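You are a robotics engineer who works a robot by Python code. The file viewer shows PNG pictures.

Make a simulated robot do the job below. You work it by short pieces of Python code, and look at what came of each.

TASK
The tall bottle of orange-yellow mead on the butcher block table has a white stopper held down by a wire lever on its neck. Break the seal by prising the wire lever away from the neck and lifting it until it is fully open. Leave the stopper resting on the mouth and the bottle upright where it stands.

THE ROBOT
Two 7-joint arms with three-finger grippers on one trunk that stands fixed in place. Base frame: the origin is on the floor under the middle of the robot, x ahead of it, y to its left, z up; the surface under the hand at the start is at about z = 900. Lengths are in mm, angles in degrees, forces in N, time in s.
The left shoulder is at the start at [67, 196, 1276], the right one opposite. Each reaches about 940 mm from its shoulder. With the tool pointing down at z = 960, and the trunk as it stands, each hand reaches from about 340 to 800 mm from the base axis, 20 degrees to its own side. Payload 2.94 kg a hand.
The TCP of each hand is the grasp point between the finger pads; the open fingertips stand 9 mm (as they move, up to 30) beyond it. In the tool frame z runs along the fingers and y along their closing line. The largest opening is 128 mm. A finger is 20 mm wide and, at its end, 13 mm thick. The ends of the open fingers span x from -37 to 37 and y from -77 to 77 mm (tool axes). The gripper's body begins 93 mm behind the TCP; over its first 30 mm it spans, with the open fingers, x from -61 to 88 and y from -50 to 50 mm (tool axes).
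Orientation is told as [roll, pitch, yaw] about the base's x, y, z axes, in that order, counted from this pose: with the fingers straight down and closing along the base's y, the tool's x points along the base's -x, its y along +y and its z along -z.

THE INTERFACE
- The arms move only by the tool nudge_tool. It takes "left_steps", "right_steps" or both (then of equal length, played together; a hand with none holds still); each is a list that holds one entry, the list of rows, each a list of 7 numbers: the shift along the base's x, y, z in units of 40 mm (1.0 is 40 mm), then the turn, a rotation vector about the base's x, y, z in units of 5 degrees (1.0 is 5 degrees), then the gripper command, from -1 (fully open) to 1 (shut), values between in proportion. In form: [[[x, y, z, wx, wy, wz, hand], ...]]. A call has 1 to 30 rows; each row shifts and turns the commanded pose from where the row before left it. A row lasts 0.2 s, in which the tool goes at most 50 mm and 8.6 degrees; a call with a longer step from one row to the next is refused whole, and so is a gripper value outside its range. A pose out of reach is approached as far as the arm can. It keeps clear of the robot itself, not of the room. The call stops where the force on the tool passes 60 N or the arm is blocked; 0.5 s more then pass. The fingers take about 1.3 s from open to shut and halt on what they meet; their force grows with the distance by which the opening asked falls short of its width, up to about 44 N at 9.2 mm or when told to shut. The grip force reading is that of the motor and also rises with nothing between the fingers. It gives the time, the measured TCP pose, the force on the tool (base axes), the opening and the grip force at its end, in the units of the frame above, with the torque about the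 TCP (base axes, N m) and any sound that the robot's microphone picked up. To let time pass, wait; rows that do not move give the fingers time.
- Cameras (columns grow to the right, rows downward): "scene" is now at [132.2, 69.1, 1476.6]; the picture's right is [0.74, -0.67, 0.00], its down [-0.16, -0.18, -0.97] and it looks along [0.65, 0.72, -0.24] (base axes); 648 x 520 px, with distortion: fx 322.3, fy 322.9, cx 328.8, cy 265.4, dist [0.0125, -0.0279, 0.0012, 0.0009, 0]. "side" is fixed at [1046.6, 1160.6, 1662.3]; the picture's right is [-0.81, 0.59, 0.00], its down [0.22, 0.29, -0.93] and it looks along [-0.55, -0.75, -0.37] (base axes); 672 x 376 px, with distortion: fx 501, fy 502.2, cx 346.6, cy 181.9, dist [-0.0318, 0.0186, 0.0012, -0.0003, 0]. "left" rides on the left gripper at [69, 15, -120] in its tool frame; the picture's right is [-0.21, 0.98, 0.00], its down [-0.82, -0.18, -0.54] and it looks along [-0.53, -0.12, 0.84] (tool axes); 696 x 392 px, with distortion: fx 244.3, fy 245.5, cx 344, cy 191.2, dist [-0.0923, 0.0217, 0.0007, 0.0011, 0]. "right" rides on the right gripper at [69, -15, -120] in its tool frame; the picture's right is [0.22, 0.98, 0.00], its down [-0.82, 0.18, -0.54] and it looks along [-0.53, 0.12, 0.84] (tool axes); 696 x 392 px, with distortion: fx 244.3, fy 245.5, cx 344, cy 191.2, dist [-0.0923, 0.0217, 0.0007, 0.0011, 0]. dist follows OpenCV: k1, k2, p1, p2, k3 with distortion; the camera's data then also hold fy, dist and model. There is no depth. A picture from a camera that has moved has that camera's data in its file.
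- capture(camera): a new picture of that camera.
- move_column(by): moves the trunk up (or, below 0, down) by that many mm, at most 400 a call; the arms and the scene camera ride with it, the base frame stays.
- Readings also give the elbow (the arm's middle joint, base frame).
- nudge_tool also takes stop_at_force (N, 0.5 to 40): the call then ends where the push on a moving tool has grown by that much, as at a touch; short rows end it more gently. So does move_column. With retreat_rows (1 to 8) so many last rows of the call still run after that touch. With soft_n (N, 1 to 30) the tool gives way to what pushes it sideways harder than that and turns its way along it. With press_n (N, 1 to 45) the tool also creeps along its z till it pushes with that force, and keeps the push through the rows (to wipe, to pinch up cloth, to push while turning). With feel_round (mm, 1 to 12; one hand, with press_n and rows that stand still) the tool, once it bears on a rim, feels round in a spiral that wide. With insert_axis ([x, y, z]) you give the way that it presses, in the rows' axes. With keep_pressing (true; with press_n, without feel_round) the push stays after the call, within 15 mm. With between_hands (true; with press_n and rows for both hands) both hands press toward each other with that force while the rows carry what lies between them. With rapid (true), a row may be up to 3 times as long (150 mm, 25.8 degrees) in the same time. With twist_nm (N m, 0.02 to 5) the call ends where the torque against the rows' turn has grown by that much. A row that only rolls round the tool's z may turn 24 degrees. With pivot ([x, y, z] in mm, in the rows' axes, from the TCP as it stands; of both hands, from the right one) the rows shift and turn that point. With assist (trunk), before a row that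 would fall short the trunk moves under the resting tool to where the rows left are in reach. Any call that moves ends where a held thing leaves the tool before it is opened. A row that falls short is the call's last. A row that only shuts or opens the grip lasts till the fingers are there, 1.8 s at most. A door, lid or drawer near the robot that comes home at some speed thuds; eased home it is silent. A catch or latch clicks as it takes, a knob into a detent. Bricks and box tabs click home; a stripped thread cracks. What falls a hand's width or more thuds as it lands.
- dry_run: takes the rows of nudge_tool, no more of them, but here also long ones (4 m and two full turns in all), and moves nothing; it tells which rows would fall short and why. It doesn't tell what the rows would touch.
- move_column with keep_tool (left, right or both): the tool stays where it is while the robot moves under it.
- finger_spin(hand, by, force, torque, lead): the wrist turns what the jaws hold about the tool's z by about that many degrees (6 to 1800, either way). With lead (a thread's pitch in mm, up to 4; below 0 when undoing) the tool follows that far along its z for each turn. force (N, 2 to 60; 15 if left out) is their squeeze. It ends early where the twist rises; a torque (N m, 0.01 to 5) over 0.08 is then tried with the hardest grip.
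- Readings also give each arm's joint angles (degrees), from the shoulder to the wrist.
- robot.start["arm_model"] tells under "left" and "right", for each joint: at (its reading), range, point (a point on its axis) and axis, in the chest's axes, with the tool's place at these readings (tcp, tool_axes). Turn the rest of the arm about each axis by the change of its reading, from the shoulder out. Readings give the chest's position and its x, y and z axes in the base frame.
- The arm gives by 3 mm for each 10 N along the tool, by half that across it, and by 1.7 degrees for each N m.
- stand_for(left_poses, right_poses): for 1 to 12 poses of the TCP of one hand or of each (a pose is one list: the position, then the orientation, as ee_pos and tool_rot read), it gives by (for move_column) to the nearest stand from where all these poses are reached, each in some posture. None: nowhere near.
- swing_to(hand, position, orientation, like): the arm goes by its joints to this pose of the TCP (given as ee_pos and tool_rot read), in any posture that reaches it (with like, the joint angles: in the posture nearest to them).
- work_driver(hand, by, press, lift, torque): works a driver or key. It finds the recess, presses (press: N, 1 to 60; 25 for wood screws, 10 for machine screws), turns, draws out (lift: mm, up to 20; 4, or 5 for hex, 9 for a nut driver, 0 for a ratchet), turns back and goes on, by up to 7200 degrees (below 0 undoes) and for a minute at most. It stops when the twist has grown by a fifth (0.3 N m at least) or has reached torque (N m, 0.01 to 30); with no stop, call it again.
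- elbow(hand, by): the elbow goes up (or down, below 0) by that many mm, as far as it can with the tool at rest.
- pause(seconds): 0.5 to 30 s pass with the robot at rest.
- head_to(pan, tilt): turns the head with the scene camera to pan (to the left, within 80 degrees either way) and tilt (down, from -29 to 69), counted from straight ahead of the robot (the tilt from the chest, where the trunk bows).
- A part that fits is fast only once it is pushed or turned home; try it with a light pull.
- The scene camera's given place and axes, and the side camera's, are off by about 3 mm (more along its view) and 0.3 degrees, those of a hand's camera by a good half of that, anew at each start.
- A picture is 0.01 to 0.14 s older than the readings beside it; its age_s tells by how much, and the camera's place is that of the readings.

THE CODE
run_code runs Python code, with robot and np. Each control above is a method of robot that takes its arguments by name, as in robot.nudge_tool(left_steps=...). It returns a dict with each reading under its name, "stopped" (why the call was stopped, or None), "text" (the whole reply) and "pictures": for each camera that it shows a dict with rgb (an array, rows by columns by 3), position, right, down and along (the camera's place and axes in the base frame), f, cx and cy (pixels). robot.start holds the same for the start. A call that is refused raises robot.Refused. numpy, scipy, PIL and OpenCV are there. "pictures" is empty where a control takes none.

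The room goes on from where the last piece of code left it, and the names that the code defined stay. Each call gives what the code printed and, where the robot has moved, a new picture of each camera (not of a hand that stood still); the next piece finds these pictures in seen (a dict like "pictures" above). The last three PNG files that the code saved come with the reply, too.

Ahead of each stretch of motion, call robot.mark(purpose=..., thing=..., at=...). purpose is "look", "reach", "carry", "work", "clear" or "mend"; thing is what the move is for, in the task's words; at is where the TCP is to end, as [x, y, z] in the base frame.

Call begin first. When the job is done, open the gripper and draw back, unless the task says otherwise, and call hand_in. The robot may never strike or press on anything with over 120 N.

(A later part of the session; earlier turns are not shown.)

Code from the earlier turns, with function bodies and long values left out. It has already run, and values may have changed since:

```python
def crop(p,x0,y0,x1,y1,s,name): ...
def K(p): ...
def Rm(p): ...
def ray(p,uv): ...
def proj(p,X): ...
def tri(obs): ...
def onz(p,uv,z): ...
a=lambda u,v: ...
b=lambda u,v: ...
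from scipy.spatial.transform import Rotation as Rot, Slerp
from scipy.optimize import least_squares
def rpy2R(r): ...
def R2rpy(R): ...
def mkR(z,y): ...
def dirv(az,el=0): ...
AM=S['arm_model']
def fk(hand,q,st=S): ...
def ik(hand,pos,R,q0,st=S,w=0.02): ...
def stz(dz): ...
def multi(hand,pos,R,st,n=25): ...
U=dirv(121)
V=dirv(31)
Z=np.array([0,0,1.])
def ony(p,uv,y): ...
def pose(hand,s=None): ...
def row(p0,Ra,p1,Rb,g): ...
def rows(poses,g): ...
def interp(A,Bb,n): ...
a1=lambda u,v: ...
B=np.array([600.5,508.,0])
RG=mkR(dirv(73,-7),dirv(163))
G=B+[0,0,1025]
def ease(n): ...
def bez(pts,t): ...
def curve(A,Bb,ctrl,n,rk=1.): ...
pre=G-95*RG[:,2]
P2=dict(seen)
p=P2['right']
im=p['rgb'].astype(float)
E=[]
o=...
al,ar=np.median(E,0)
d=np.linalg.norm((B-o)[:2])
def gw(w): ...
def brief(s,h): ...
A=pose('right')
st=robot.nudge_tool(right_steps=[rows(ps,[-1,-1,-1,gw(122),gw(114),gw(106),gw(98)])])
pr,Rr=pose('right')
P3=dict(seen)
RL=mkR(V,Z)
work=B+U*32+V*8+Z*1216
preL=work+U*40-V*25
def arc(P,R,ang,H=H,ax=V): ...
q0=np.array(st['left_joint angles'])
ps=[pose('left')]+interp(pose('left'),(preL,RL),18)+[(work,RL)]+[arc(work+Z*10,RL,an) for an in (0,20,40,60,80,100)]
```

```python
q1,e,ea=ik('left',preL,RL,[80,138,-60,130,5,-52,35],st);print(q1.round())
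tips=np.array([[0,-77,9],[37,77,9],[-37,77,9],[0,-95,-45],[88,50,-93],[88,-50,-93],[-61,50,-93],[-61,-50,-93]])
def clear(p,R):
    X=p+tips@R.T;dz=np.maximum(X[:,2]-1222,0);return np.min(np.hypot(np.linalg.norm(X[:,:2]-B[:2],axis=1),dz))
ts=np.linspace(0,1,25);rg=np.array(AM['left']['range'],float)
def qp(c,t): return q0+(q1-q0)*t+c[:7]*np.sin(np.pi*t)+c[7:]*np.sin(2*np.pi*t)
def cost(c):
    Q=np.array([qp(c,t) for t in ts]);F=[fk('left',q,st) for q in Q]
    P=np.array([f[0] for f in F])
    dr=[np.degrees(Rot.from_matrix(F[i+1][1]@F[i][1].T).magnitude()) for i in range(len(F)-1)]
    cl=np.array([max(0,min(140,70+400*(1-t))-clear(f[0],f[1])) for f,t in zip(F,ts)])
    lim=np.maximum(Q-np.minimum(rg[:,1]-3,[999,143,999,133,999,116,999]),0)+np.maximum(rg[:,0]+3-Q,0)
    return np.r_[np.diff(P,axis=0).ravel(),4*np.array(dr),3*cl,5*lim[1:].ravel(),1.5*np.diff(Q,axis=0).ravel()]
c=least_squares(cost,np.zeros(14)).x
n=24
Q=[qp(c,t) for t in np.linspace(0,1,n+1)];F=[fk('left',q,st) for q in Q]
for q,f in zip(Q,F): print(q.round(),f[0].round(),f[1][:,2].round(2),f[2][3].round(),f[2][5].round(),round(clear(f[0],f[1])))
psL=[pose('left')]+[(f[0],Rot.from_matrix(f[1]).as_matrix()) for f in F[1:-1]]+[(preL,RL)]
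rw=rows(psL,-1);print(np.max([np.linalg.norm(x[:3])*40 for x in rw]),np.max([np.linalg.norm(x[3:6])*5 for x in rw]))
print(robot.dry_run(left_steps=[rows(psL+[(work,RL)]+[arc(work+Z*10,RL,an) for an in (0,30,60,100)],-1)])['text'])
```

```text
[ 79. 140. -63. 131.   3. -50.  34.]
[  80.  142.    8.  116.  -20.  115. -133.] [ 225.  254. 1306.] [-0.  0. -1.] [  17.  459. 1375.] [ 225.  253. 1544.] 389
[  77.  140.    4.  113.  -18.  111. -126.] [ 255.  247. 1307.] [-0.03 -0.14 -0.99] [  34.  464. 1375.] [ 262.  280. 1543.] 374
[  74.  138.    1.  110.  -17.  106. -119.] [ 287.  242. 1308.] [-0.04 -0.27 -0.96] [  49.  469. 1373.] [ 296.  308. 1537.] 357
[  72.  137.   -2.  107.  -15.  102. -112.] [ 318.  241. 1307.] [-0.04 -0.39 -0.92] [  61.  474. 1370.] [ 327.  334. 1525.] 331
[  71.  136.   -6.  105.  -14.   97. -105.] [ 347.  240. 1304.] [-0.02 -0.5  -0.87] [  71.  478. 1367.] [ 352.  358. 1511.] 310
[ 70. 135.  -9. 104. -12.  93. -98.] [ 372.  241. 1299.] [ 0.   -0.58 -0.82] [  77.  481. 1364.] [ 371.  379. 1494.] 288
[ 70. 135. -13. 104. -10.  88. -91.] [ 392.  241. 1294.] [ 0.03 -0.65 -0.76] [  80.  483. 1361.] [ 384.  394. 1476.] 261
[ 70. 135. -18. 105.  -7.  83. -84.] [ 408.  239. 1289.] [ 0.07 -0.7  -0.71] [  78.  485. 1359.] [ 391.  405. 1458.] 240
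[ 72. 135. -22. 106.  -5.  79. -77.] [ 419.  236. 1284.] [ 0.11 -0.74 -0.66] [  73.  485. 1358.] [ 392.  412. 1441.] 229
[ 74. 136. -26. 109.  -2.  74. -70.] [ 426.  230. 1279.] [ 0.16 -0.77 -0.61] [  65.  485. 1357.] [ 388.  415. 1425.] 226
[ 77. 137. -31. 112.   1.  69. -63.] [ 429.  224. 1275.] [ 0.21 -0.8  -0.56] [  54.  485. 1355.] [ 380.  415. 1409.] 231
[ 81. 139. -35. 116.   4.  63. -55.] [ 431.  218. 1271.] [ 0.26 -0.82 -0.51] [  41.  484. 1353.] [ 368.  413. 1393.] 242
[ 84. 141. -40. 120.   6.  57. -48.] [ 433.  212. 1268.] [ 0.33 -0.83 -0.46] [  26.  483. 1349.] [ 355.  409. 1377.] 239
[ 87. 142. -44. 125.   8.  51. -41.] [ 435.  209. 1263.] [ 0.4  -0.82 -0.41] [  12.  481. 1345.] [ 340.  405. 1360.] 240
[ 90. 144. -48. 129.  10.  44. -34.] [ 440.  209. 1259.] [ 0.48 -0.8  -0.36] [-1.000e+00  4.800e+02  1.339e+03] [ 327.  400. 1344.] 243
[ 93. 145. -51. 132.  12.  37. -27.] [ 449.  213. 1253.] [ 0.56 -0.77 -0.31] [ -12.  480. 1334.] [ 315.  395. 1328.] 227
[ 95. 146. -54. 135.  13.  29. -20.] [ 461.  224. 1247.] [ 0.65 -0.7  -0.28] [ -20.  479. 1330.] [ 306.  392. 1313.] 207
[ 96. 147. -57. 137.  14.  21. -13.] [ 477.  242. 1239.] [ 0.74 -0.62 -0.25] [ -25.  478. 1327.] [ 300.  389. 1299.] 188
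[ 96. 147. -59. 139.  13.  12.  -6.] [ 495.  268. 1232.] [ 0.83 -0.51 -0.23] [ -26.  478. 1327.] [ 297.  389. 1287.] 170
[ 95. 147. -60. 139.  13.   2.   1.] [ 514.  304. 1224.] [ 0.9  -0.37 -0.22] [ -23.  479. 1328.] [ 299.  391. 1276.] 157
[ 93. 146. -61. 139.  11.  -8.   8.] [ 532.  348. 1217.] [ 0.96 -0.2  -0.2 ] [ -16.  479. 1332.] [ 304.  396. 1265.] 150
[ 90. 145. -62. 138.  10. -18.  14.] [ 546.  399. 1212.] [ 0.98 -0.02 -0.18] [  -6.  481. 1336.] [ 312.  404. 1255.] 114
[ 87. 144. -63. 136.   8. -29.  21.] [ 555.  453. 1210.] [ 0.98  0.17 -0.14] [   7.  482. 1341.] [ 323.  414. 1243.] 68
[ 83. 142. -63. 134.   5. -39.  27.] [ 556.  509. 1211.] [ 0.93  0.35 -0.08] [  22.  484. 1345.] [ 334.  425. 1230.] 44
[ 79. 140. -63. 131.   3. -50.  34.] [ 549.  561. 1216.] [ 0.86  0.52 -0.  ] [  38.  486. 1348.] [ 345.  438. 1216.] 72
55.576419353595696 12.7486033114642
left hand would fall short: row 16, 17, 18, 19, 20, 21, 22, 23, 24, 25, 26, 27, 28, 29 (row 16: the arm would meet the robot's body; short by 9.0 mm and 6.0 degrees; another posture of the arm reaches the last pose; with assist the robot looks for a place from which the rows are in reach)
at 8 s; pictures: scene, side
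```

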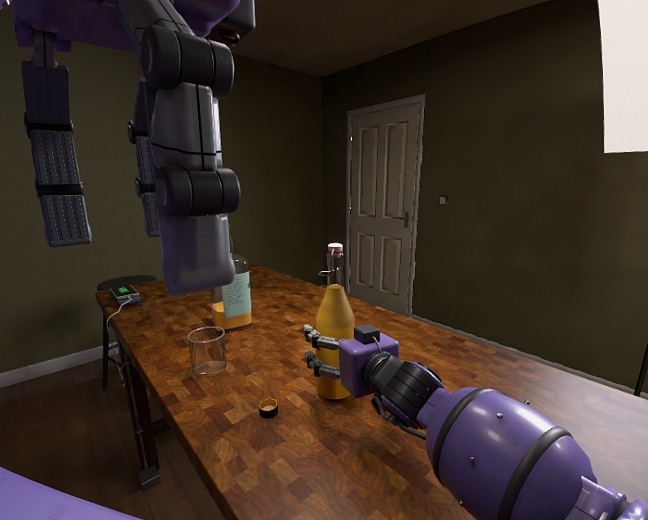

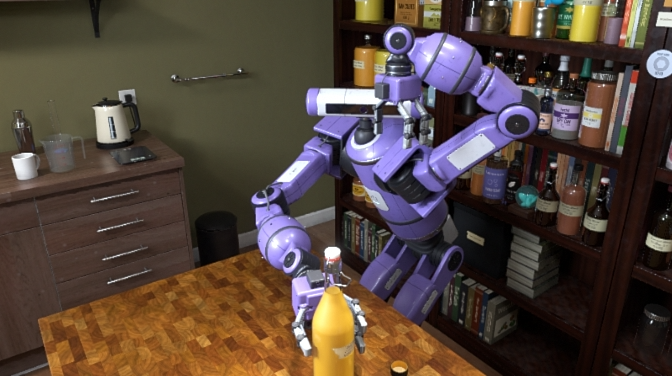

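```python
preL=work+U*50-V*5
def resample(Fs,n):
    d=[0]
    for (p,R),(p2,R2) in zip(Fs,Fs[1:]): d.append(d[-1]+max(np.linalg.norm(p2-p)/50,np.degrees(Rot.from_matrix(R2@R.T).magnitude())/8.6))
    d=np.array(d);s=np.linspace(0,d[-1],n+1);P=np.array([f[0] for f in Fs]);sl=Slerp(d,Rot.from_matrix([f[1] for f in Fs]))
    return [(np.array([np.interp(x,d,P[:,k]) for k in range(3)]),sl(min(x,d[-1])).as_matrix()) for x in s],d[-1]
cands=[]
for like in ([85,128,-60,125,10,-55,20],[60,115,-25,125,14,-55,0],[30,105,10,125,14,-55,0]):
    q1,e,ea=ik('left',preL,RL,like,st)
    def cost(c):
        Q=np.array([qp(c,t) for t in ts]);F=[fk('left',q,st) for q in Q]
        P=np.array([f[0] for f in F])
        dr=[np.degrees(Rot.from_matrix(F[i+1][1]@F[i][1].T).magnitude()) for i in range(len(F)-1)]
        cl=np.array([max(0,min(140,80+300*(1-t))-clear(f[0],f[1])) for f,t in zip(F,ts)])
        lim=np.maximum(Q-np.minimum(rg[:,1]-3,[999,141,999,126,999,116,999]),0)+np.maximum(rg[:,0]+3-Q,0)
        return np.r_[np.diff(P,axis=0).ravel(),8*np.array(dr),8*cl,20*lim[1:].ravel(),2*np.diff(Q,axis=0).ravel()]
    o=least_squares(cost,np.ones(14)*.5,diff_step=None,x_scale=10.);c=o.x
    Q=[qp(c,t) for t in np.linspace(0,1,61)];F=[fk('left',q,st) for q in Q]
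    print('cost',o.cost)
    for q,f in list(zip(Q,F))[::5]: print(q.round(),f[0].round(),f[1][:,2].round(2),f[2][3].round(),f[2][5].round(),round(clear(f[0],f[1])))
    psL,L=resample([pose('left')]+[(f[0],Rot.from_matrix(f[1]).as_matrix()) for f in F[1:-1]]+[(preL,RL)],30);print(L)
    cands.append(psL)
    print(robot.dry_run(left_steps=[rows(psL[:1]+psL[3:]+[(work,RL)]+[arc(work+Z*10,RL,an) for an in (90,)],-1)])['text'])
```

```text
cost 198015.56704868464
[  80.  142.    8.  116.  -20.  115. -133.] [ 225.  254. 1306.] [-0.  0. -1.] [  17.  459. 1375.] [ 225.  253. 1544.] 389
[  88.  141.   -8.  110.   -4.  108. -126.] [ 222.  230. 1337.] [-0.08 -0.43 -0.9 ] [   7.  473. 1353.] [ 242.  332. 1551.] 406
[  94.  138.  -19.  106.    8.  100. -118.] [ 239.  218. 1389.] [-0.1  -0.76 -0.64] [  16.  492. 1331.] [ 262.  399. 1542.] 399
[  98.  131.  -23.  103.   15.   88. -110.] [ 278.  208. 1443.] [-0.09 -0.93 -0.34] [  54.  514. 1310.] [ 300.  431. 1525.] 388
[  97.  119.  -20.  101.   16.   73. -102.] [ 334.  185. 1489.] [-0.08 -0.99 -0.08] [ 121.  529. 1287.] [ 353.  422. 1507.] 384
[ 94. 104. -11. 102.  11.  54. -92.] [ 389.  158. 1530.] [-0.05 -0.98  0.19] [ 203.  531. 1249.] [ 400.  391. 1484.] 400
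[ 88.  90.  -0. 105.   3.  33. -81.] [ 440.  162. 1568.] [ 0.05 -0.87  0.49] [ 272.  518. 1192.] [ 429.  369. 1451.] 401
[ 82.  78.   9. 108.  -6.  13. -68.] [ 490.  210. 1588.] [ 0.2  -0.64  0.74] [ 310.  500. 1133.] [ 442.  362. 1412.] 371
[ 77.  74.  12. 112. -13.  -6. -53.] [ 534.  255. 1577.] [ 0.37 -0.4   0.84] [ 317.  493. 1100.] [ 445.  350. 1378.] 340
[ 75.  78.   5. 117. -16. -21. -36.] [ 576.  250. 1542.] [ 0.54 -0.29  0.79] [ 301.  504. 1112.] [ 448.  319. 1354.] 299
[ 77.  91. -12. 120. -13. -33. -16.] [ 632.  228. 1463.] [ 0.75 -0.27  0.61] [ 259.  526. 1171.] [ 455.  293. 1318.] 243
[ 81. 112. -38. 124.  -6. -42.   5.] [ 672.  324. 1332.] [ 0.95 -0.05  0.29] [ 173.  535. 1255.] [ 445.  336. 1263.] 101
[ 87. 137. -69. 127.   4. -48.  27.] [ 561.  580. 1216.] [ 0.86  0.52 -0.  ] [  39.  505. 1320.] [ 357.  457. 1216.] 83
34.169250281711534
left hand would fall short: row 26, 27, 28, 29, 30 (row 26: joint 2, 5 at its end (1 is at the shoulder); short by 36.0 mm and 6.0 degrees; another posture of the arm reaches the last pose; with assist the robot looks for a place from which the rows are in reach)
cost 347022.808116736
[  80.  142.    8.  116.  -20.  115. -133.] [ 225.  254. 1306.] [-0.  0. -1.] [  17.  459. 1375.] [ 225.  253. 1544.] 389
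[  72.  138.    3.  113.  -20.  100. -119.] [ 307.  231. 1289.] [ 0.02 -0.25 -0.97] [  53.  467. 1376.] [ 302.  290. 1520.] 347
[  67.  136.   -3.  111.  -19.   88. -104.] [ 374.  219. 1272.] [ 0.06 -0.45 -0.89] [  78.  474. 1372.] [ 360.  326. 1484.] 299
[ 65. 134.  -9. 110. -14.  78. -90.] [ 413.  210. 1261.] [ 0.09 -0.61 -0.79] [  89.  480. 1365.] [ 391.  355. 1449.] 266
[ 68. 134. -17. 111.  -4.  73. -76.] [ 421.  197. 1267.] [ 0.1  -0.74 -0.66] [  85.  484. 1361.] [ 398.  374. 1424.] 250
[ 74. 136. -25. 114.   8.  69. -62.] [ 408.  181. 1293.] [ 0.1  -0.87 -0.49] [  67.  485. 1357.] [ 385.  387. 1410.] 273
[ 82. 138. -33. 118.  21.  66. -48.] [ 388.  169. 1331.] [ 0.11 -0.95 -0.29] [  41.  486. 1349.] [ 362.  395. 1400.] 315
[ 90. 141. -41. 122.  32.  61. -35.] [ 382.  169. 1365.] [ 0.18 -0.98 -0.09] [  16.  487. 1338.] [ 338.  402. 1387.] 322
[ 95. 143. -47. 126.  38.  52. -21.] [ 407.  187. 1375.] [ 0.35 -0.94  0.03] [  -3.  488. 1327.] [ 323.  409. 1368.] 277
[ 96. 144. -53. 128.  38.  35.  -7.] [ 468.  230. 1346.] [ 0.62 -0.79  0.02] [  -9.  488. 1323.] [ 321.  417. 1342.] 206
[ 93. 143. -57. 129.  30.  12.   7.] [ 540.  318. 1281.] [ 0.88 -0.46 -0.12] [-1.000e+00  4.880e+02  1.328e+03] [ 330.  427. 1308.] 132
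[ 86. 142. -60. 128.  17. -16.  21.] [ 579.  453. 1220.] [ 0.98  0.05 -0.19] [  20.  488. 1339.] [ 346.  440. 1266.] 69
[ 76. 139. -62. 127.   1. -48.  36.] [ 561.  580. 1216.] [ 0.86  0.52 -0.  ] [  48.  488. 1349.] [ 357.  457. 1216.] 83
35.65385703971867
left hand would fall short: row 25 (row 25: the arm would meet the robot's body; short by 49.0 mm and 10.0 degrees; another posture of the arm reaches the last pose; with assist the robot looks for a place from which the rows are in reach)
cost 104921.23861104173
[  80.  142.    8.  116.  -20.  115. -133.] [ 225.  254. 1306.] [-0.  0. -1.] [  17.  459. 1375.] [ 225.  253. 1544.] 389
[  69.  129.   15.  109.  -17.  111. -120.] [ 269.  233. 1315.] [-0.09 -0.27 -0.96] [  92.  491. 1352.] [ 291.  298. 1543.] 370
[  58.  117.   23.  103.  -14.  107. -107.] [ 309.  228. 1324.] [-0.2  -0.56 -0.81] [ 150.  519. 1300.] [ 355.  361. 1516.] 321
[ 47. 104.  31.  99. -11. 101. -97.] [ 346.  243. 1328.] [-0.25 -0.8  -0.54] [ 181.  541. 1228.] [ 404.  434. 1457.] 274
[ 36.  92.  40.  97.  -9.  93. -88.] [ 378.  277. 1326.] [-0.2  -0.96 -0.21] [ 181.  554. 1148.] [ 424.  506. 1376.] 229
[ 26.  80.  48.  97.  -7.  83. -81.] [ 401.  328. 1322.] [-0.03 -0.99  0.12] [ 151.  555. 1074.] [ 409.  565. 1292.] 165
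[ 17.  70.  55. 100.  -5.  70. -76.] [ 416.  389. 1318.] [ 0.2 -0.9  0.4] [ 106.  547. 1020.] [ 369.  602. 1224.] 140
[ 10.  63.  60. 104.  -2.  55. -71.] [ 425.  451. 1320.] [ 0.43 -0.69  0.58] [ 59. 535. 989.] [ 323.  617. 1183.] 144
[  5.  59.  64. 108.   0.  36. -65.] [ 439.  509. 1325.] [ 0.62 -0.43  0.66] [ 26. 526. 979.] [ 292.  611. 1169.] 146
[  2.  59.  64. 113.   4.  15. -59.] [ 465.  554. 1325.] [ 0.75 -0.15  0.64] [ 13. 526. 984.] [ 286.  589. 1172.] 145
[  1.  62.  62. 117.   8.  -9. -51.] [ 504.  582. 1308.] [0.85 0.12 0.51] [  20.  534. 1000.] [ 302.  555. 1185.] 130
[  2.  68.  58. 121.  13. -34. -41.] [ 544.  588. 1269.] [0.9  0.33 0.28] [  43.  547. 1027.] [ 330.  509. 1202.] 106
[  4.  75.  53. 124.  18. -61. -31.] [ 561.  580. 1216.] [ 0.86  0.52 -0.  ] [  74.  558. 1062.] [ 357.  457. 1216.] 83
29.976829089792506
left hand would fall short: row 28, 29, 30 (row 28: joint 2, 5 at its end (1 is at the shoulder); short by 15.0 mm and 6.0 degrees; another posture of the arm reaches the last pose; with assist the robot looks for a place from which the rows are in reach)
at 8 s; pictures: scene, side
```

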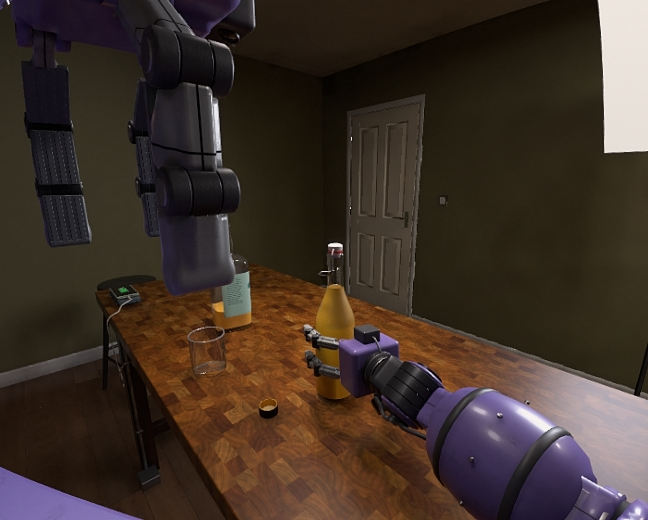

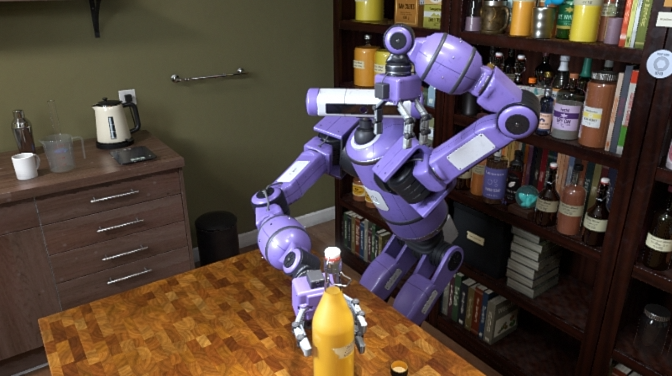

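```python
res=[]
for du in (0,40,80):
 for dz in (80,120,160):
  for az in (15,31):
   for el in (0,15):
    for like in ([85,128,-60,125,10,-55,20],[50,130,-30,125,10,-55,20],[50,110,-15,125,14,-55,0]):
        P=preL+U*du+Z*dz;R=mkR(dirv(az,el),Z)
        q1,e,ea=ik('left',P,R,like,st)
        Q=[q0+(q1-q0)*t for t in np.linspace(0,1,41)];F=[fk('left',q,st) for q in Q]
        Pp=np.array([f[0] for f in F]);d=Pp[-1]-Pp[0];d/=np.linalg.norm(d);w=Pp-Pp[0];dev=np.linalg.norm(w-np.outer(w@d,d),axis=1).max()
        cl=min(clear(f[0],f[1]) for f in F);L=np.linalg.norm(np.diff(Pp,axis=0),axis=1).sum()+np.linalg.norm(P-preL)
        res.append((round(L),round(cl),round(dev),du,dz,az,el,q1.round().tolist(),round(e,1)))
for r in sorted(res):
    if r[1]>110 and r[2]<235: print(r)
```

```text
(738, 136, 152, 80, 80, 15, 15, [142.0, 146.0, -102.0, 111.0, -18.0, -10.0, 20.0], np.float64(0.0))
(784, 145, 162, 80, 120, 15, 15, [133.0, 144.0, -92.0, 110.0, -12.0, -10.0, 20.0], np.float64(0.0))
(791, 148, 165, 80, 120, 15, 15, [134.0, 144.0, -93.0, 110.0, -7.0, -9.0, 15.0], np.float64(0.0))
(801, 123, 170, 40, 160, 15, 15, [110.0, 142.0, -75.0, 111.0, -19.0, -16.0, 40.0], np.float64(0.0))
(811, 133, 174, 40, 160, 15, 15, [116.0, 141.0, -78.0, 111.0, -9.0, -15.0, 27.0], np.float64(0.0))
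(812, 133, 174, 40, 160, 15, 15, [117.0, 141.0, -78.0, 111.0, -8.0, -15.0, 25.0], np.float64(0.0))
(830, 157, 169, 80, 160, 15, 15, [121.0, 143.0, -81.0, 107.0, -11.0, -8.0, 26.0], np.float64(0.0))
(838, 162, 173, 80, 160, 15, 15, [123.0, 143.0, -82.0, 107.0, -5.0, -8.0, 19.0], np.float64(0.0))
(846, 166, 177, 80, 160, 15, 15, [125.0, 143.0, -83.0, 107.0, 1.0, -8.0, 13.0], np.float64(0.0))
(898, 117, 225, 40, 160, 31, 15, [95.0, 141.0, -63.0, 117.0, 1.0, -40.0, 24.0], np.float64(0.0))
(909, 115, 221, 80, 160, 31, 15, [86.0, 147.0, -64.0, 114.0, -10.0, -35.0, 42.0], np.float64(0.0))
(910, 128, 220, 80, 160, 31, 15, [92.0, 145.0, -66.0, 114.0, -6.0, -34.0, 35.0], np.float64(0.0))
(912, 141, 219, 80, 160, 31, 15, [99.0, 144.0, -68.0, 114.0, -3.0, -34.0, 27.0], np.float64(0.0))
at 8 s; pictures: none, as the robot has not moved
```

```python
from scipy.optimize import minimize
def ev(q1):
    Q=[q0+(q1-q0)*t for t in np.linspace(0,1,17)];F=[fk('left',q,st) for q in Q]
    Pp=np.array([f[0] for f in F]);d=Pp[-1]-Pp[0];d/=np.linalg.norm(d);w=Pp-Pp[0];dev=np.linalg.norm(w-np.outer(w@d,d),axis=1).max()
    cl=min(clear(f[0],f[1]) for f in F);L=np.linalg.norm(np.diff(Pp,axis=0),axis=1).sum();L2=np.linalg.norm(Pp[-1]-preL)
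    rot=np.degrees(Rot.from_matrix(F[-1][1]@RL.T).magnitude())
    return L,L2,rot,cl,dev,F
def cst(q1):
    L,L2,rot,cl,dev,F=ev(q1)
    return L+1.3*L2+3*rot+10*max(0,140-cl)+10*max(0,dev-175)+20*max(0,q1[5]+22)+20*max(0,q1[1]-136)+20*max(0,q1[3]-124)+20*max(0,q1[0]-140)+5*max(0,abs(q1[4]-10)-20)
sols=[]
for x0 in ([120,135,-80,112,-5,-22,20],[40,110,0,118,5,-22,0]):
    o=minimize(cst,np.array(x0,float)+1,method='Nelder-Mead',options={'maxfev':900,'initial_simplex':np.array([x0]+[np.array(x0)+10*e for e in np.eye(7)])})
    L,L2,rot,cl,dev,F=ev(o.x);sols.append(o.x);print(o.fun,o.x.round(),np.round([L,L2,rot,cl,dev]),F[-1][0].round(),F[-1][1].round(2),F[-1][2][3].round())
    print([f[0].round().tolist() for f in F[::2]])
    q=o.x
    for p,R in interp((F[-1][0],Rot.from_matrix(F[-1][1]).as_matrix()),(preL,RL),5)+[arc(work+Z*10,RL,an) for an in (0,30,60,100)]:
        q,e,ea=ik('left',p,R,q,st);print('  ',q.round(),round(e,1),round(clear(p,R)))
```

```text
1006.6890136876578 [140. 136. -85. 118. -10. -23.  14.] [579. 244.  37. 140. 150.] [ 537.  525. 1452.] [[-0.19 -0.48  0.86]
 [ 0.98 -0.14  0.13]
 [ 0.06  0.86  0.5 ]] [  25.  541. 1204.]
[[225.0, 254.0, 1306.0], [275.0, 226.0, 1309.0], [329.0, 211.0, 1335.0], [381.0, 216.0, 1374.0], [428.0, 246.0, 1418.0], [469.0, 298.0, 1456.0], [501.0, 368.0, 1477.0], [524.0, 447.0, 1477.0], [537.0, 525.0, 1452.0]]
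   [135. 138. -85. 122.  -5. -28.  12.] 0.0 104
   [130. 139. -86. 125.  -1. -34.  10.] 0.0 82
   [127. 138. -88. 126.   2. -39.   8.] 0.0 67
   [124. 137. -90. 127.   5. -45.   7.] 0.0 74
   [122. 134. -92. 127.   9. -50.   7.] 0.0 83
   [123. 127. -89. 128.  12. -58.   5.] 0.0 36
   [119. 123. -83. 128.  14. -62. -26.] 0.0 46
   [116. 119. -81. 129.  14. -67. -54.] 0.0 45
   [113. 114. -81. 130.  10. -72. -91.] 0.0 29
1103.742029190704 [ 71. 124. -27. 124.  -7. -42.  11.] [600. 296.  40. 140. 175.] [ 639.  352. 1387.] [[-0.14 -0.32  0.94]
 [ 0.92 -0.38  0.  ]
 [ 0.36  0.86  0.35]] [ 122.  515. 1314.]
[[225.0, 254.0, 1306.0], [288.0, 202.0, 1297.0], [351.0, 160.0, 1307.0], [415.0, 135.0, 1330.0], [478.0, 134.0, 1359.0], [537.0, 159.0, 1385.0], [587.0, 207.0, 1401.0], [623.0, 274.0, 1402.0], [639.0, 352.0, 1387.0]]
   [ 74. 130. -38. 127.  -8. -46.  19.] 0.0 91
   [ 75. 134. -45. 129.  -6. -48.  25.] 0.0 54
   [ 76. 137. -52. 130.  -4. -49.  30.] 0.0 9
   [ 76. 139. -57. 129.  -2. -49.  34.] 0.0 39
   [ 75. 140. -62. 127.   1. -48.  37.] 0.0 83
   [ 72. 134. -51. 127.  10. -54.  28.] 0.0 36
   [ 57. 137. -37. 126.  13. -56.   3.] 0.0 46
   [ 38. 145. -25. 126.  14. -57. -14.] 0.0 45
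   [ 27. 147. -17. 126.  14. -62. -49.] 0.0 29
at 8 s; pictures: none, as the robot has not moved
```

```python
for P,az,el in (([525,600,1375],20,17),([535,590,1380],18,18),([520,600,1360],20,20),([530,605,1375],22,20)):
    R=mkR(dirv(az,el),Z)
    q1,e,ea=ik('left',np.array(P,float),R,[138,136,-90,115,0,-22,5],st)
    L,L2,rot,cl,dev,F=ev(q1);print(P,q1.round(),np.round([L,L2,rot,cl,dev]),F[-1][2][3].round());print([f[0].round().tolist() for f in F[::2]])
```

```text
[525, 600, 1375] [131. 142. -84. 118.   7. -25.   2.] [669. 164.  20. 134. 189.] [ -14.  528. 1213.]
[[225.0, 254.0, 1306.0], [272.0, 219.0, 1309.0], [324.0, 200.0, 1335.0], [378.0, 207.0, 1376.0], [429.0, 245.0, 1419.0], [472.0, 314.0, 1451.0], [505.0, 405.0, 1458.0], [523.0, 505.0, 1433.0], [525.0, 600.0, 1375.0]]
[535, 590, 1380] [133. 140. -85. 117.   6. -24.   3.] [658. 166.  22. 123. 184.] [  -4.  532. 1211.]
[[225.0, 254.0, 1306.0], [272.0, 220.0, 1309.0], [324.0, 202.0, 1335.0], [378.0, 209.0, 1376.0], [429.0, 246.0, 1419.0], [473.0, 313.0, 1451.0], [508.0, 401.0, 1459.0], [529.0, 498.0, 1436.0], [535.0, 590.0, 1380.0]]
[520, 600, 1360] [140. 143. -93. 120.  -3. -26.   6.] [640. 151.  23. 130. 175.] [ -14.  531. 1184.]
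[[225.0, 254.0, 1306.0], [274.0, 225.0, 1308.0], [328.0, 212.0, 1332.0], [382.0, 224.0, 1370.0], [431.0, 266.0, 1409.0], [471.0, 334.0, 1438.0], [500.0, 421.0, 1443.0], [516.0, 515.0, 1417.0], [520.0, 600.0, 1360.0]]
[530, 605, 1375] [137. 140. -90. 118.  -0. -29.   4.] [664. 164.  22. 132. 184.] [-1.000e+00  5.340e+02  1.198e+03]
[[225.0, 254.0, 1306.0], [276.0, 222.0, 1309.0], [331.0, 207.0, 1336.0], [386.0, 218.0, 1378.0], [436.0, 260.0, 1421.0], [479.0, 330.0, 1451.0], [510.0, 420.0, 1457.0], [527.0, 516.0, 1432.0], [530.0, 605.0, 1375.0]]
at 8 s; pictures: none, as the robot has not moved
```

```python
p=P3['right']
for uvl,uvr in (((277,120),(436,120)),((271.5,160),(423,160))):
    o,dl=ray(p,uvl);o,dr=ray(p,uvr);al,ar=[np.degrees(np.arctan2(d[1],d[0])) for d in (dl,dr)]
    print(o+39.65/np.sin(np.radians(ar-al)/2)*dirv((al+ar)/2))
pr,Rr=pose('right');dy=(Rr.T@(G-pr))[1];s=Rr[:,1]*dy/40/2
rw=[[*map(float,s),0,0,0,gw(93)],[*map(float,s),0,0,0,gw(89)],[0,0,0,0,0,0,gw(84)],[0,0,0,0,0,0,gw(79)],[0,0,0,0,0,0,gw(74)],[0,0,0,0,0,0,gw(66)]]
robot.mark(purpose="reach",thing="tall bottle of mead",at=[float(x) for x in pr+Rr[:,1]*dy])
st=robot.nudge_tool(right_steps=[rw]);brief(st,'right')
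```

```text
[601.48630566 510.73352979 970.6       ]
[601.2125129  508.65424574 970.6       ]
None {'ee_pos': [598.4, 505.0, 1026.1], 'tool_rot': [2.0, -83.3, 71.1], 'force': [-3.1, -0.4, -0.4], 'mean force': [-2.46, 0.12, -0.07], 'ft_torque': [-0.05, 0.05, -0.01], 'width': 79.8, 'gripper_force': 43.1, 'joint angles': [110.5, 4.0, -69.0, 60.8, -146.5, 9.1, -140.7], 'elbow': [436.8, -40.6, 1057.2]}
at 10 s; pictures: scene, right, side
```

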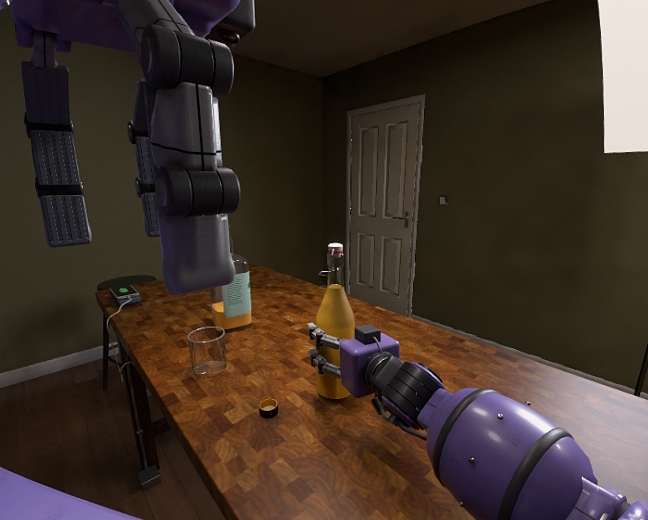

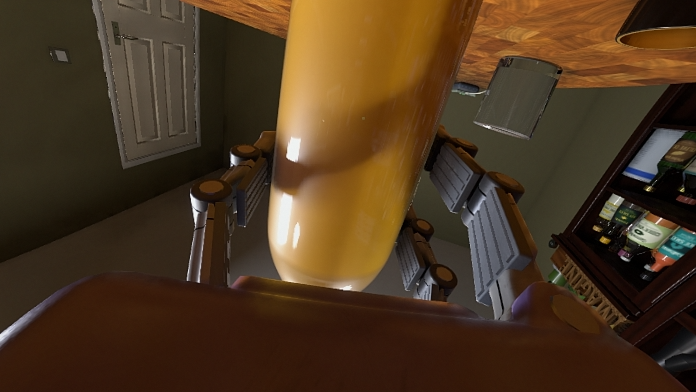

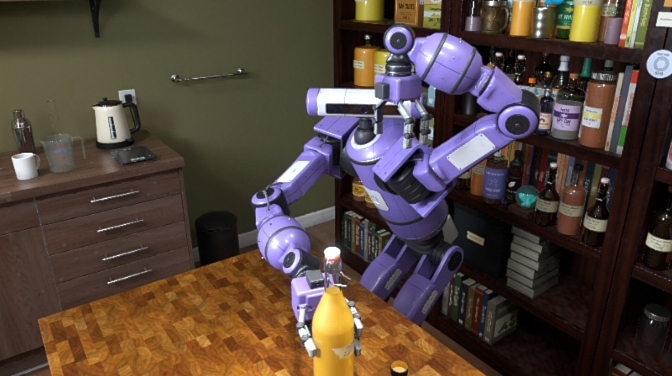

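```python
robot.mark(purpose="reach",thing="wire lever",at=[float(x) for x in work])
Rs=mkR(dirv(20,20),Z)
st=robot.swing_to(hand='left',position=[520,600,1360],orientation=[float(x) for x in R2rpy(Rs)],like=[138,142,-91,120,-3,-26,6]);print(st['text'])
```

```text
Traceback (most recent call last):
  File "code21", line 4, in <module>
    st=robot.swing_to(hand='left',position=[520,600,1360],orientation=[float(x) for x in R2rpy(Rs)],like=[138,142,-91,120,-3,-26,6]);print(st['text'])
Refused: it found no way there; nothing moved
at 10 s; pictures: scene, side
```

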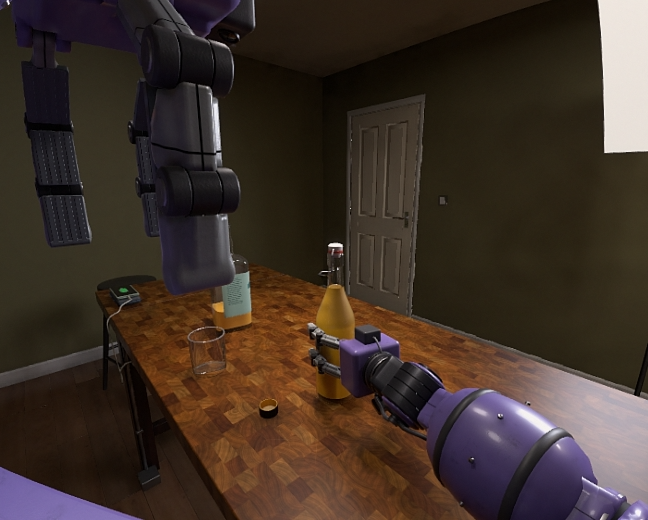

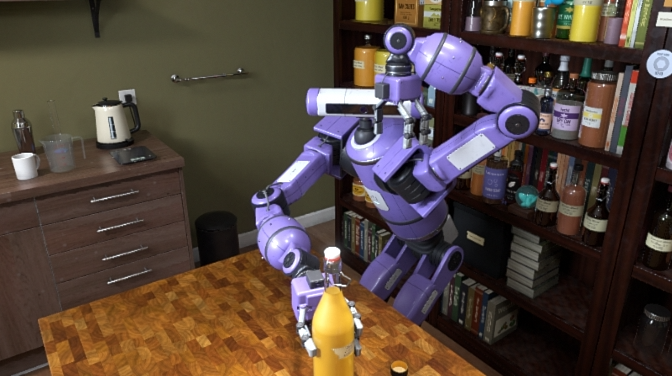

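```python
import time
q0=np.array(st['left_joint angles']);print(q0)
def FKs(Q): 
    F=[fk('left',q,st) for q in Q];return [(f[0],Rot.from_matrix(f[1]).as_matrix()) for f in F]
cands=[]
for P,az,el in (([520,560,1380],15,18),([510,590,1360],12,12),([540,520,1390],10,15)):
  for like in ([125,130,-75,115,0,-22,5],[95,130,-50,115,0,-22,20],[65,125,-25,115,0,-22,20],[40,110,10,115,0,-22,0]):
    R=mkR(dirv(az,el),Z)
    q1,e,ea=ik('left',np.array(P,float),R,like,st)
    Fs=[pose('left')]+FKs([q0+(q1-q0)*t-np.array([0,5,0,3,0,0,0])*np.sin(np.pi*t) for t in np.linspace(0,1,41)[1:]])
    ps,L=resample(Fs,23)
    tail=curve(ps[-1],(preL,RL),[preL+U*40+Z*90],4)
    t0=time.time()
    tx=robot.dry_run(left_steps=[rows(ps+tail+[(work,RL)]+[arc(work+Z*10,RL,an) for an in (50,100)],-1)])['text']
    cands.append((Fs,tail))
    print(len(cands)-1,P,q1.round(),round(L,1),round(sum(np.linalg.norm(x[0]-y[0]) for x,y in zip(Fs,Fs[1:]))),round(min(clear(*f) for f in Fs)),[round(clear(*f)) for f in tail],tx[:170],round(time.time()-t0,1))
```

```text
[  79.8  141.9    7.6  115.8  -19.6  115.2 -133.3]
0 [520, 560, 1380] [127. 143. -81. 122.   3. -23.  10.] 29.3 636 117 [106, 100, 95, 83] left hand would fall short: row 13, 14, 15, 16, 17, 18, 19, 20, 21, 22, 23, 24, 25, 26, 27, 28, 29, 30 (row 13: the arm would meet the robot's body; short by 23.0 mm and  3.6
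1 [520, 560, 1380] [114. 145. -75. 122. -11. -24.  31.] 29.9 622 114 [106, 100, 95, 83] left hand would fall short: row 18, 19, 20, 21, 22, 23, 24, 25, 26, 27, 28, 29, 30 (row 18: the arm would meet the robot's body; short by 29.0 mm and 11.0 degrees; anothe 2.5
2 [520, 560, 1380] [105. 147. -71. 122. -20. -26.  44.] 30.3 619 105 [106, 100, 95, 83] left hand would fall short: row 18, 19, 20, 21, 22, 23, 24, 25, 26, 27, 28, 29 (row 18: the arm would meet the robot's body; short by 15.0 mm and 6.0 degrees; another pos 2.0
3 [520, 560, 1380] [  2.  76.  73. 119.  37. -39. -47.] 28.3 884 116 [106, 100, 95, 83] left hand would fall short: row 22, 23, 24, 25, 26, 27, 28, 29, 30 (row 22: the arm would meet the robot's body; short by 21.0 mm and 5.0 degrees; another posture of the  0.8
4 [510, 590, 1360] [120. 147. -79. 117.   8. -11.  10.] 29.4 642 122 [118, 108, 96, 83] left hand would fall short: row 13, 14, 15, 16, 17, 18, 19, 20, 21, 22, 23, 24, 25, 26, 27, 28, 29, 30 (row 13: the arm would meet the robot's body; short by 6.0 mm and 2 2.8
5 [510, 590, 1360] [119. 147. -79. 117.   5. -11.  13.] 29.5 637 121 [118, 108, 96, 83] left hand would fall short: row 14, 15, 16, 17, 18, 19, 20, 21, 22, 23, 24, 25, 26, 27, 28, 29, 30 (row 14: the arm would meet the robot's body; short by 25.0 mm and 10.0 2.7
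6 [510, 590, 1360] [119. 147. -79. 117.   5. -11.  14.] 29.5 637 121 [118, 108, 96, 83] left hand would fall short: row 14, 15, 16, 17, 18, 19, 20, 21, 22, 23, 24, 25, 26, 27, 28, 29, 30 (row 14: the arm would meet the robot's body; short by 23.0 mm and 10.0 2.7
7 [510, 590, 1360] [  3.  73.  76. 114.  57. -41. -66.] 29.0 952 127 [118, 108, 96, 83] every row is in reach 0.5
8 [540, 520, 1390] [120. 141. -73. 122.  12. -22.   8.] 29.1 627 102 [86, 88, 93, 83] left hand would fall short: row 18, 19, 20, 21, 22, 23, 24, 25, 26, 27, 28, 29, 30 (row 18: the arm would meet the robot's body; short by 23.0 mm and 8.0 degrees; another 3.3
9 [540, 520, 1390] [108. 143. -67. 122.  -3. -21.  28.] 29.5 607 102 [86, 88, 93, 83] left hand would fall short: row 18, 19, 20, 21, 22, 23, 24, 25, 26, 27, 28, 29, 30 (row 18: the arm would meet the robot's body; short by 7.0 mm and 3.0 degrees; another  2.3
10 [540, 520, 1390] [101. 145. -64. 122. -11. -21.  39.] 29.9 599 102 [86, 88, 93, 83] left hand would fall short: row 19, 20, 21, 22, 23, 24, 25, 26, 27, 28, 29, 30 (row 19: the arm would meet the robot's body; short by 15.0 mm and 6.0 degrees; another pos 2.1
11 [540, 520, 1390] [ 11.  79.  68. 119.  45. -45. -52.] 28.6 889 102 [86, 88, 93, 83] every row is in reach 0.3
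at 10 s; pictures: scene, side
```

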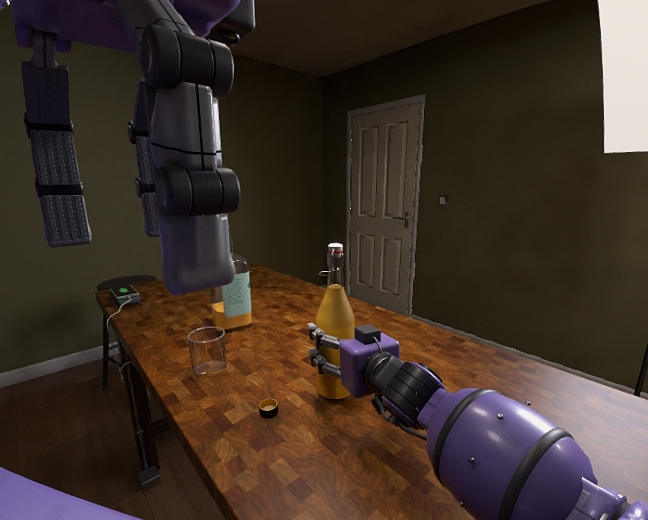

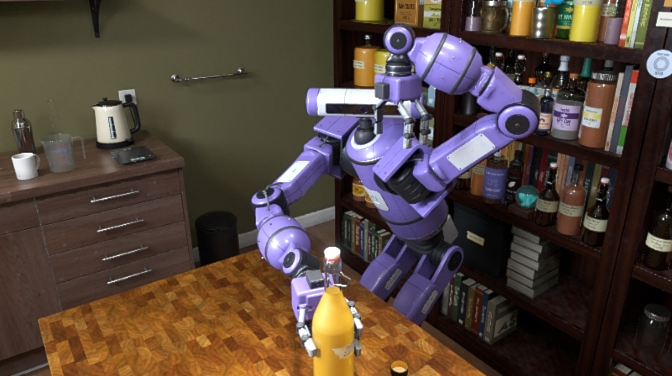

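```python
c2=[]
ts=np.linspace(0,1,25)
for like in ([4,75,53,124,18,-61,-31],[-15,85,62,124,18,-61,-15]):
  q1,e,ea=ik('left',preL,RL,like,st)
  for wr,wq,b5 in ((6,2,0),(6,3,30),(10,3,50),(4,4,30)):
    def cost(c):
        Q=np.array([qp(c,t) for t in ts]);F=[fk('left',q,st) for q in Q]
        P=np.array([f[0] for f in F])
        dr=np.degrees(Rot.from_matrix([F[i+1][1]@F[i][1].T for i in range(len(F)-1)]).as_rotvec()).ravel()
        cl=np.array([max(0,min(130,80+300*(1-t))-clear(f[0],f[1])) for f,t in zip(F,ts)])
        lim=np.maximum(Q-np.minimum(rg[:,1]-3,[999,141,999,125,999,114,999]),0)+np.maximum(rg[:,0]+3-Q,0)
        return np.r_[np.diff(P,axis=0).ravel(),wr*dr,6*cl,10*lim[1:].ravel(),wq*np.diff(Q,axis=0).ravel()]
    x0=np.zeros(14);x0[4]=b5;x0[1]=-25;x0[0]=-15;x0[2]=15;x0[5]=25;x0[3]=-12
    c=least_squares(cost,x0,max_nfev=60).x
    Q=[qp(c,t) for t in np.linspace(0,1,61)];Fs=[pose('left')]+FKs(Q[1:-1])+[(preL,RL)]
    ps,L=resample(Fs,27)
    tx=robot.dry_run(left_steps=[rows(ps+[(work,RL)]+[arc(work+Z*10,RL,an) for an in (50,100)],-1)])['text']
    c2.append((Fs,Q))
    print(len(c2)-1,round(L,1),round(sum(np.linalg.norm(x[0]-y[0]) for x,y in zip(Fs,Fs[1:]))),round(min(clear(*f) for f in Fs)),Q[30].round(),Q[45].round(),tx[:170])
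    print('    ',[f[0].round().tolist() for f in Fs[::10]])
```

```text
0 30.0 590 83 [ 16.  64.  56. 102.  -7.  71. -77.] [  2.  54.  62. 116.   2.  13. -61.] left hand would fall short: row 27, 28, 29, 30 (row 27: joint 2, 5 at its end (1 is at the shoulder); short by 9.0 mm and 5.0 degrees; another posture of the arm reaches 
     [[224.0, 253.0, 1308.0], [304.0, 238.0, 1321.0], [369.0, 294.0, 1309.0], [407.0, 397.0, 1287.0], [437.0, 510.0, 1286.0], [503.0, 581.0, 1273.0], [561.0, 580.0, 1216.0]]
1 30.0 615 83 [ 20.  68.  53. 101.  -6.  67. -78.] [  4.  57.  61. 114.   2.   9. -61.] left hand would fall short: row 27, 28, 29, 30 (row 27: joint 2, 5 at its end (1 is at the shoulder); short by 12.0 mm and 6.0 degrees; another posture of the arm reaches
     [[224.0, 253.0, 1308.0], [305.0, 233.0, 1323.0], [377.0, 279.0, 1322.0], [427.0, 386.0, 1315.0], [458.0, 511.0, 1314.0], [512.0, 584.0, 1292.0], [561.0, 580.0, 1216.0]]
2 29.9 640 83 [ 19.  73.  52.  98.  -3.  71. -76.] [  3.  60.  64. 112.   4.  13. -58.] left hand would fall short: row 27, 28, 29, 30 (row 27: joint 2, 5 at its end (1 is at the shoulder); short by 14.0 mm and 6.0 degrees; another posture of the arm reaches
     [[224.0, 253.0, 1308.0], [308.0, 234.0, 1330.0], [384.0, 278.0, 1333.0], [429.0, 384.0, 1328.0], [452.0, 508.0, 1335.0], [510.0, 583.0, 1313.0], [561.0, 580.0, 1216.0]]
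3 30.1 654 83 [ 23.  69.  52. 105.  -6.  58. -82.] [  6.  59.  62. 117.   2.   1. -61.] left hand would fall short: row 27, 28, 29, 30 (row 27: joint 2, 5 at its end (1 is at the shoulder); short by 20.0 mm and 7.0 degrees; another posture of the arm reaches
     [[224.0, 253.0, 1308.0], [304.0, 220.0, 1322.0], [378.0, 254.0, 1340.0], [436.0, 366.0, 1352.0], [464.0, 500.0, 1350.0], [510.0, 577.0, 1313.0], [561.0, 580.0, 1216.0]]
4 30.0 584 83 [ 15.  61.  57. 106.  -9.  70. -73.] [ -3.  52.  64. 119.  -1.  13. -54.] left hand would fall short: row 27, 28, 29, 30 (row 27: joint 2, 5 at its end (1 is at the shoulder); short by 11.0 mm and 5.0 degrees; another posture of the arm reaches
     [[224.0, 253.0, 1308.0], [303.0, 236.0, 1316.0], [363.0, 291.0, 1300.0], [396.0, 387.0, 1276.0], [423.0, 495.0, 1274.0], [486.0, 572.0, 1270.0], [561.0, 580.0, 1216.0]]
5 30.0 620 83 [ 19.  69.  54. 101.  -8.  67. -75.] [ -1.  60.  64. 114.  -0.  10. -54.] left hand would fall short: row 27, 28, 29, 30 (row 27: joint 2, 5 at its end (1 is at the shoulder); short by 14.0 mm and 6.0 degrees; another posture of the arm reaches
     [[224.0, 253.0, 1308.0], [307.0, 233.0, 1324.0], [379.0, 280.0, 1326.0], [431.0, 387.0, 1320.0], [459.0, 510.0, 1319.0], [508.0, 582.0, 1302.0], [561.0, 580.0, 1216.0]]
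6 29.9 640 83 [ 21.  73.  53.  97.  -6.  71. -72.] [  1.  62.  65. 111.   0.  15. -50.] left hand would fall short: row 27, 28, 29, 30 (row 27: joint 2, 5 at its end (1 is at the shoulder); short by 16.0 mm and 6.0 degrees; another posture of the arm reaches
     [[224.0, 253.0, 1308.0], [304.0, 231.0, 1328.0], [377.0, 279.0, 1335.0], [428.0, 385.0, 1329.0], [457.0, 509.0, 1332.0], [509.0, 582.0, 1319.0], [561.0, 580.0, 1216.0]]
7 30.0 640 83 [ 18.  69.  54. 105.  -8.  58. -77.] [ -3.  61.  65. 117.  -0.   2. -53.] left hand would fall short: row 27, 28, 29, 30 (row 27: joint 2, 5 at its end (1 is at the shoulder); short by 18.0 mm and 7.0 degrees; another posture of the arm reaches
     [[224.0, 253.0, 1308.0], [305.0, 220.0, 1316.0], [379.0, 254.0, 1328.0], [439.0, 369.0, 1334.0], [468.0, 506.0, 1328.0], [510.0, 580.0, 1300.0], [561.0, 580.0, 1216.0]]
at 10 s; pictures: scene, side
```

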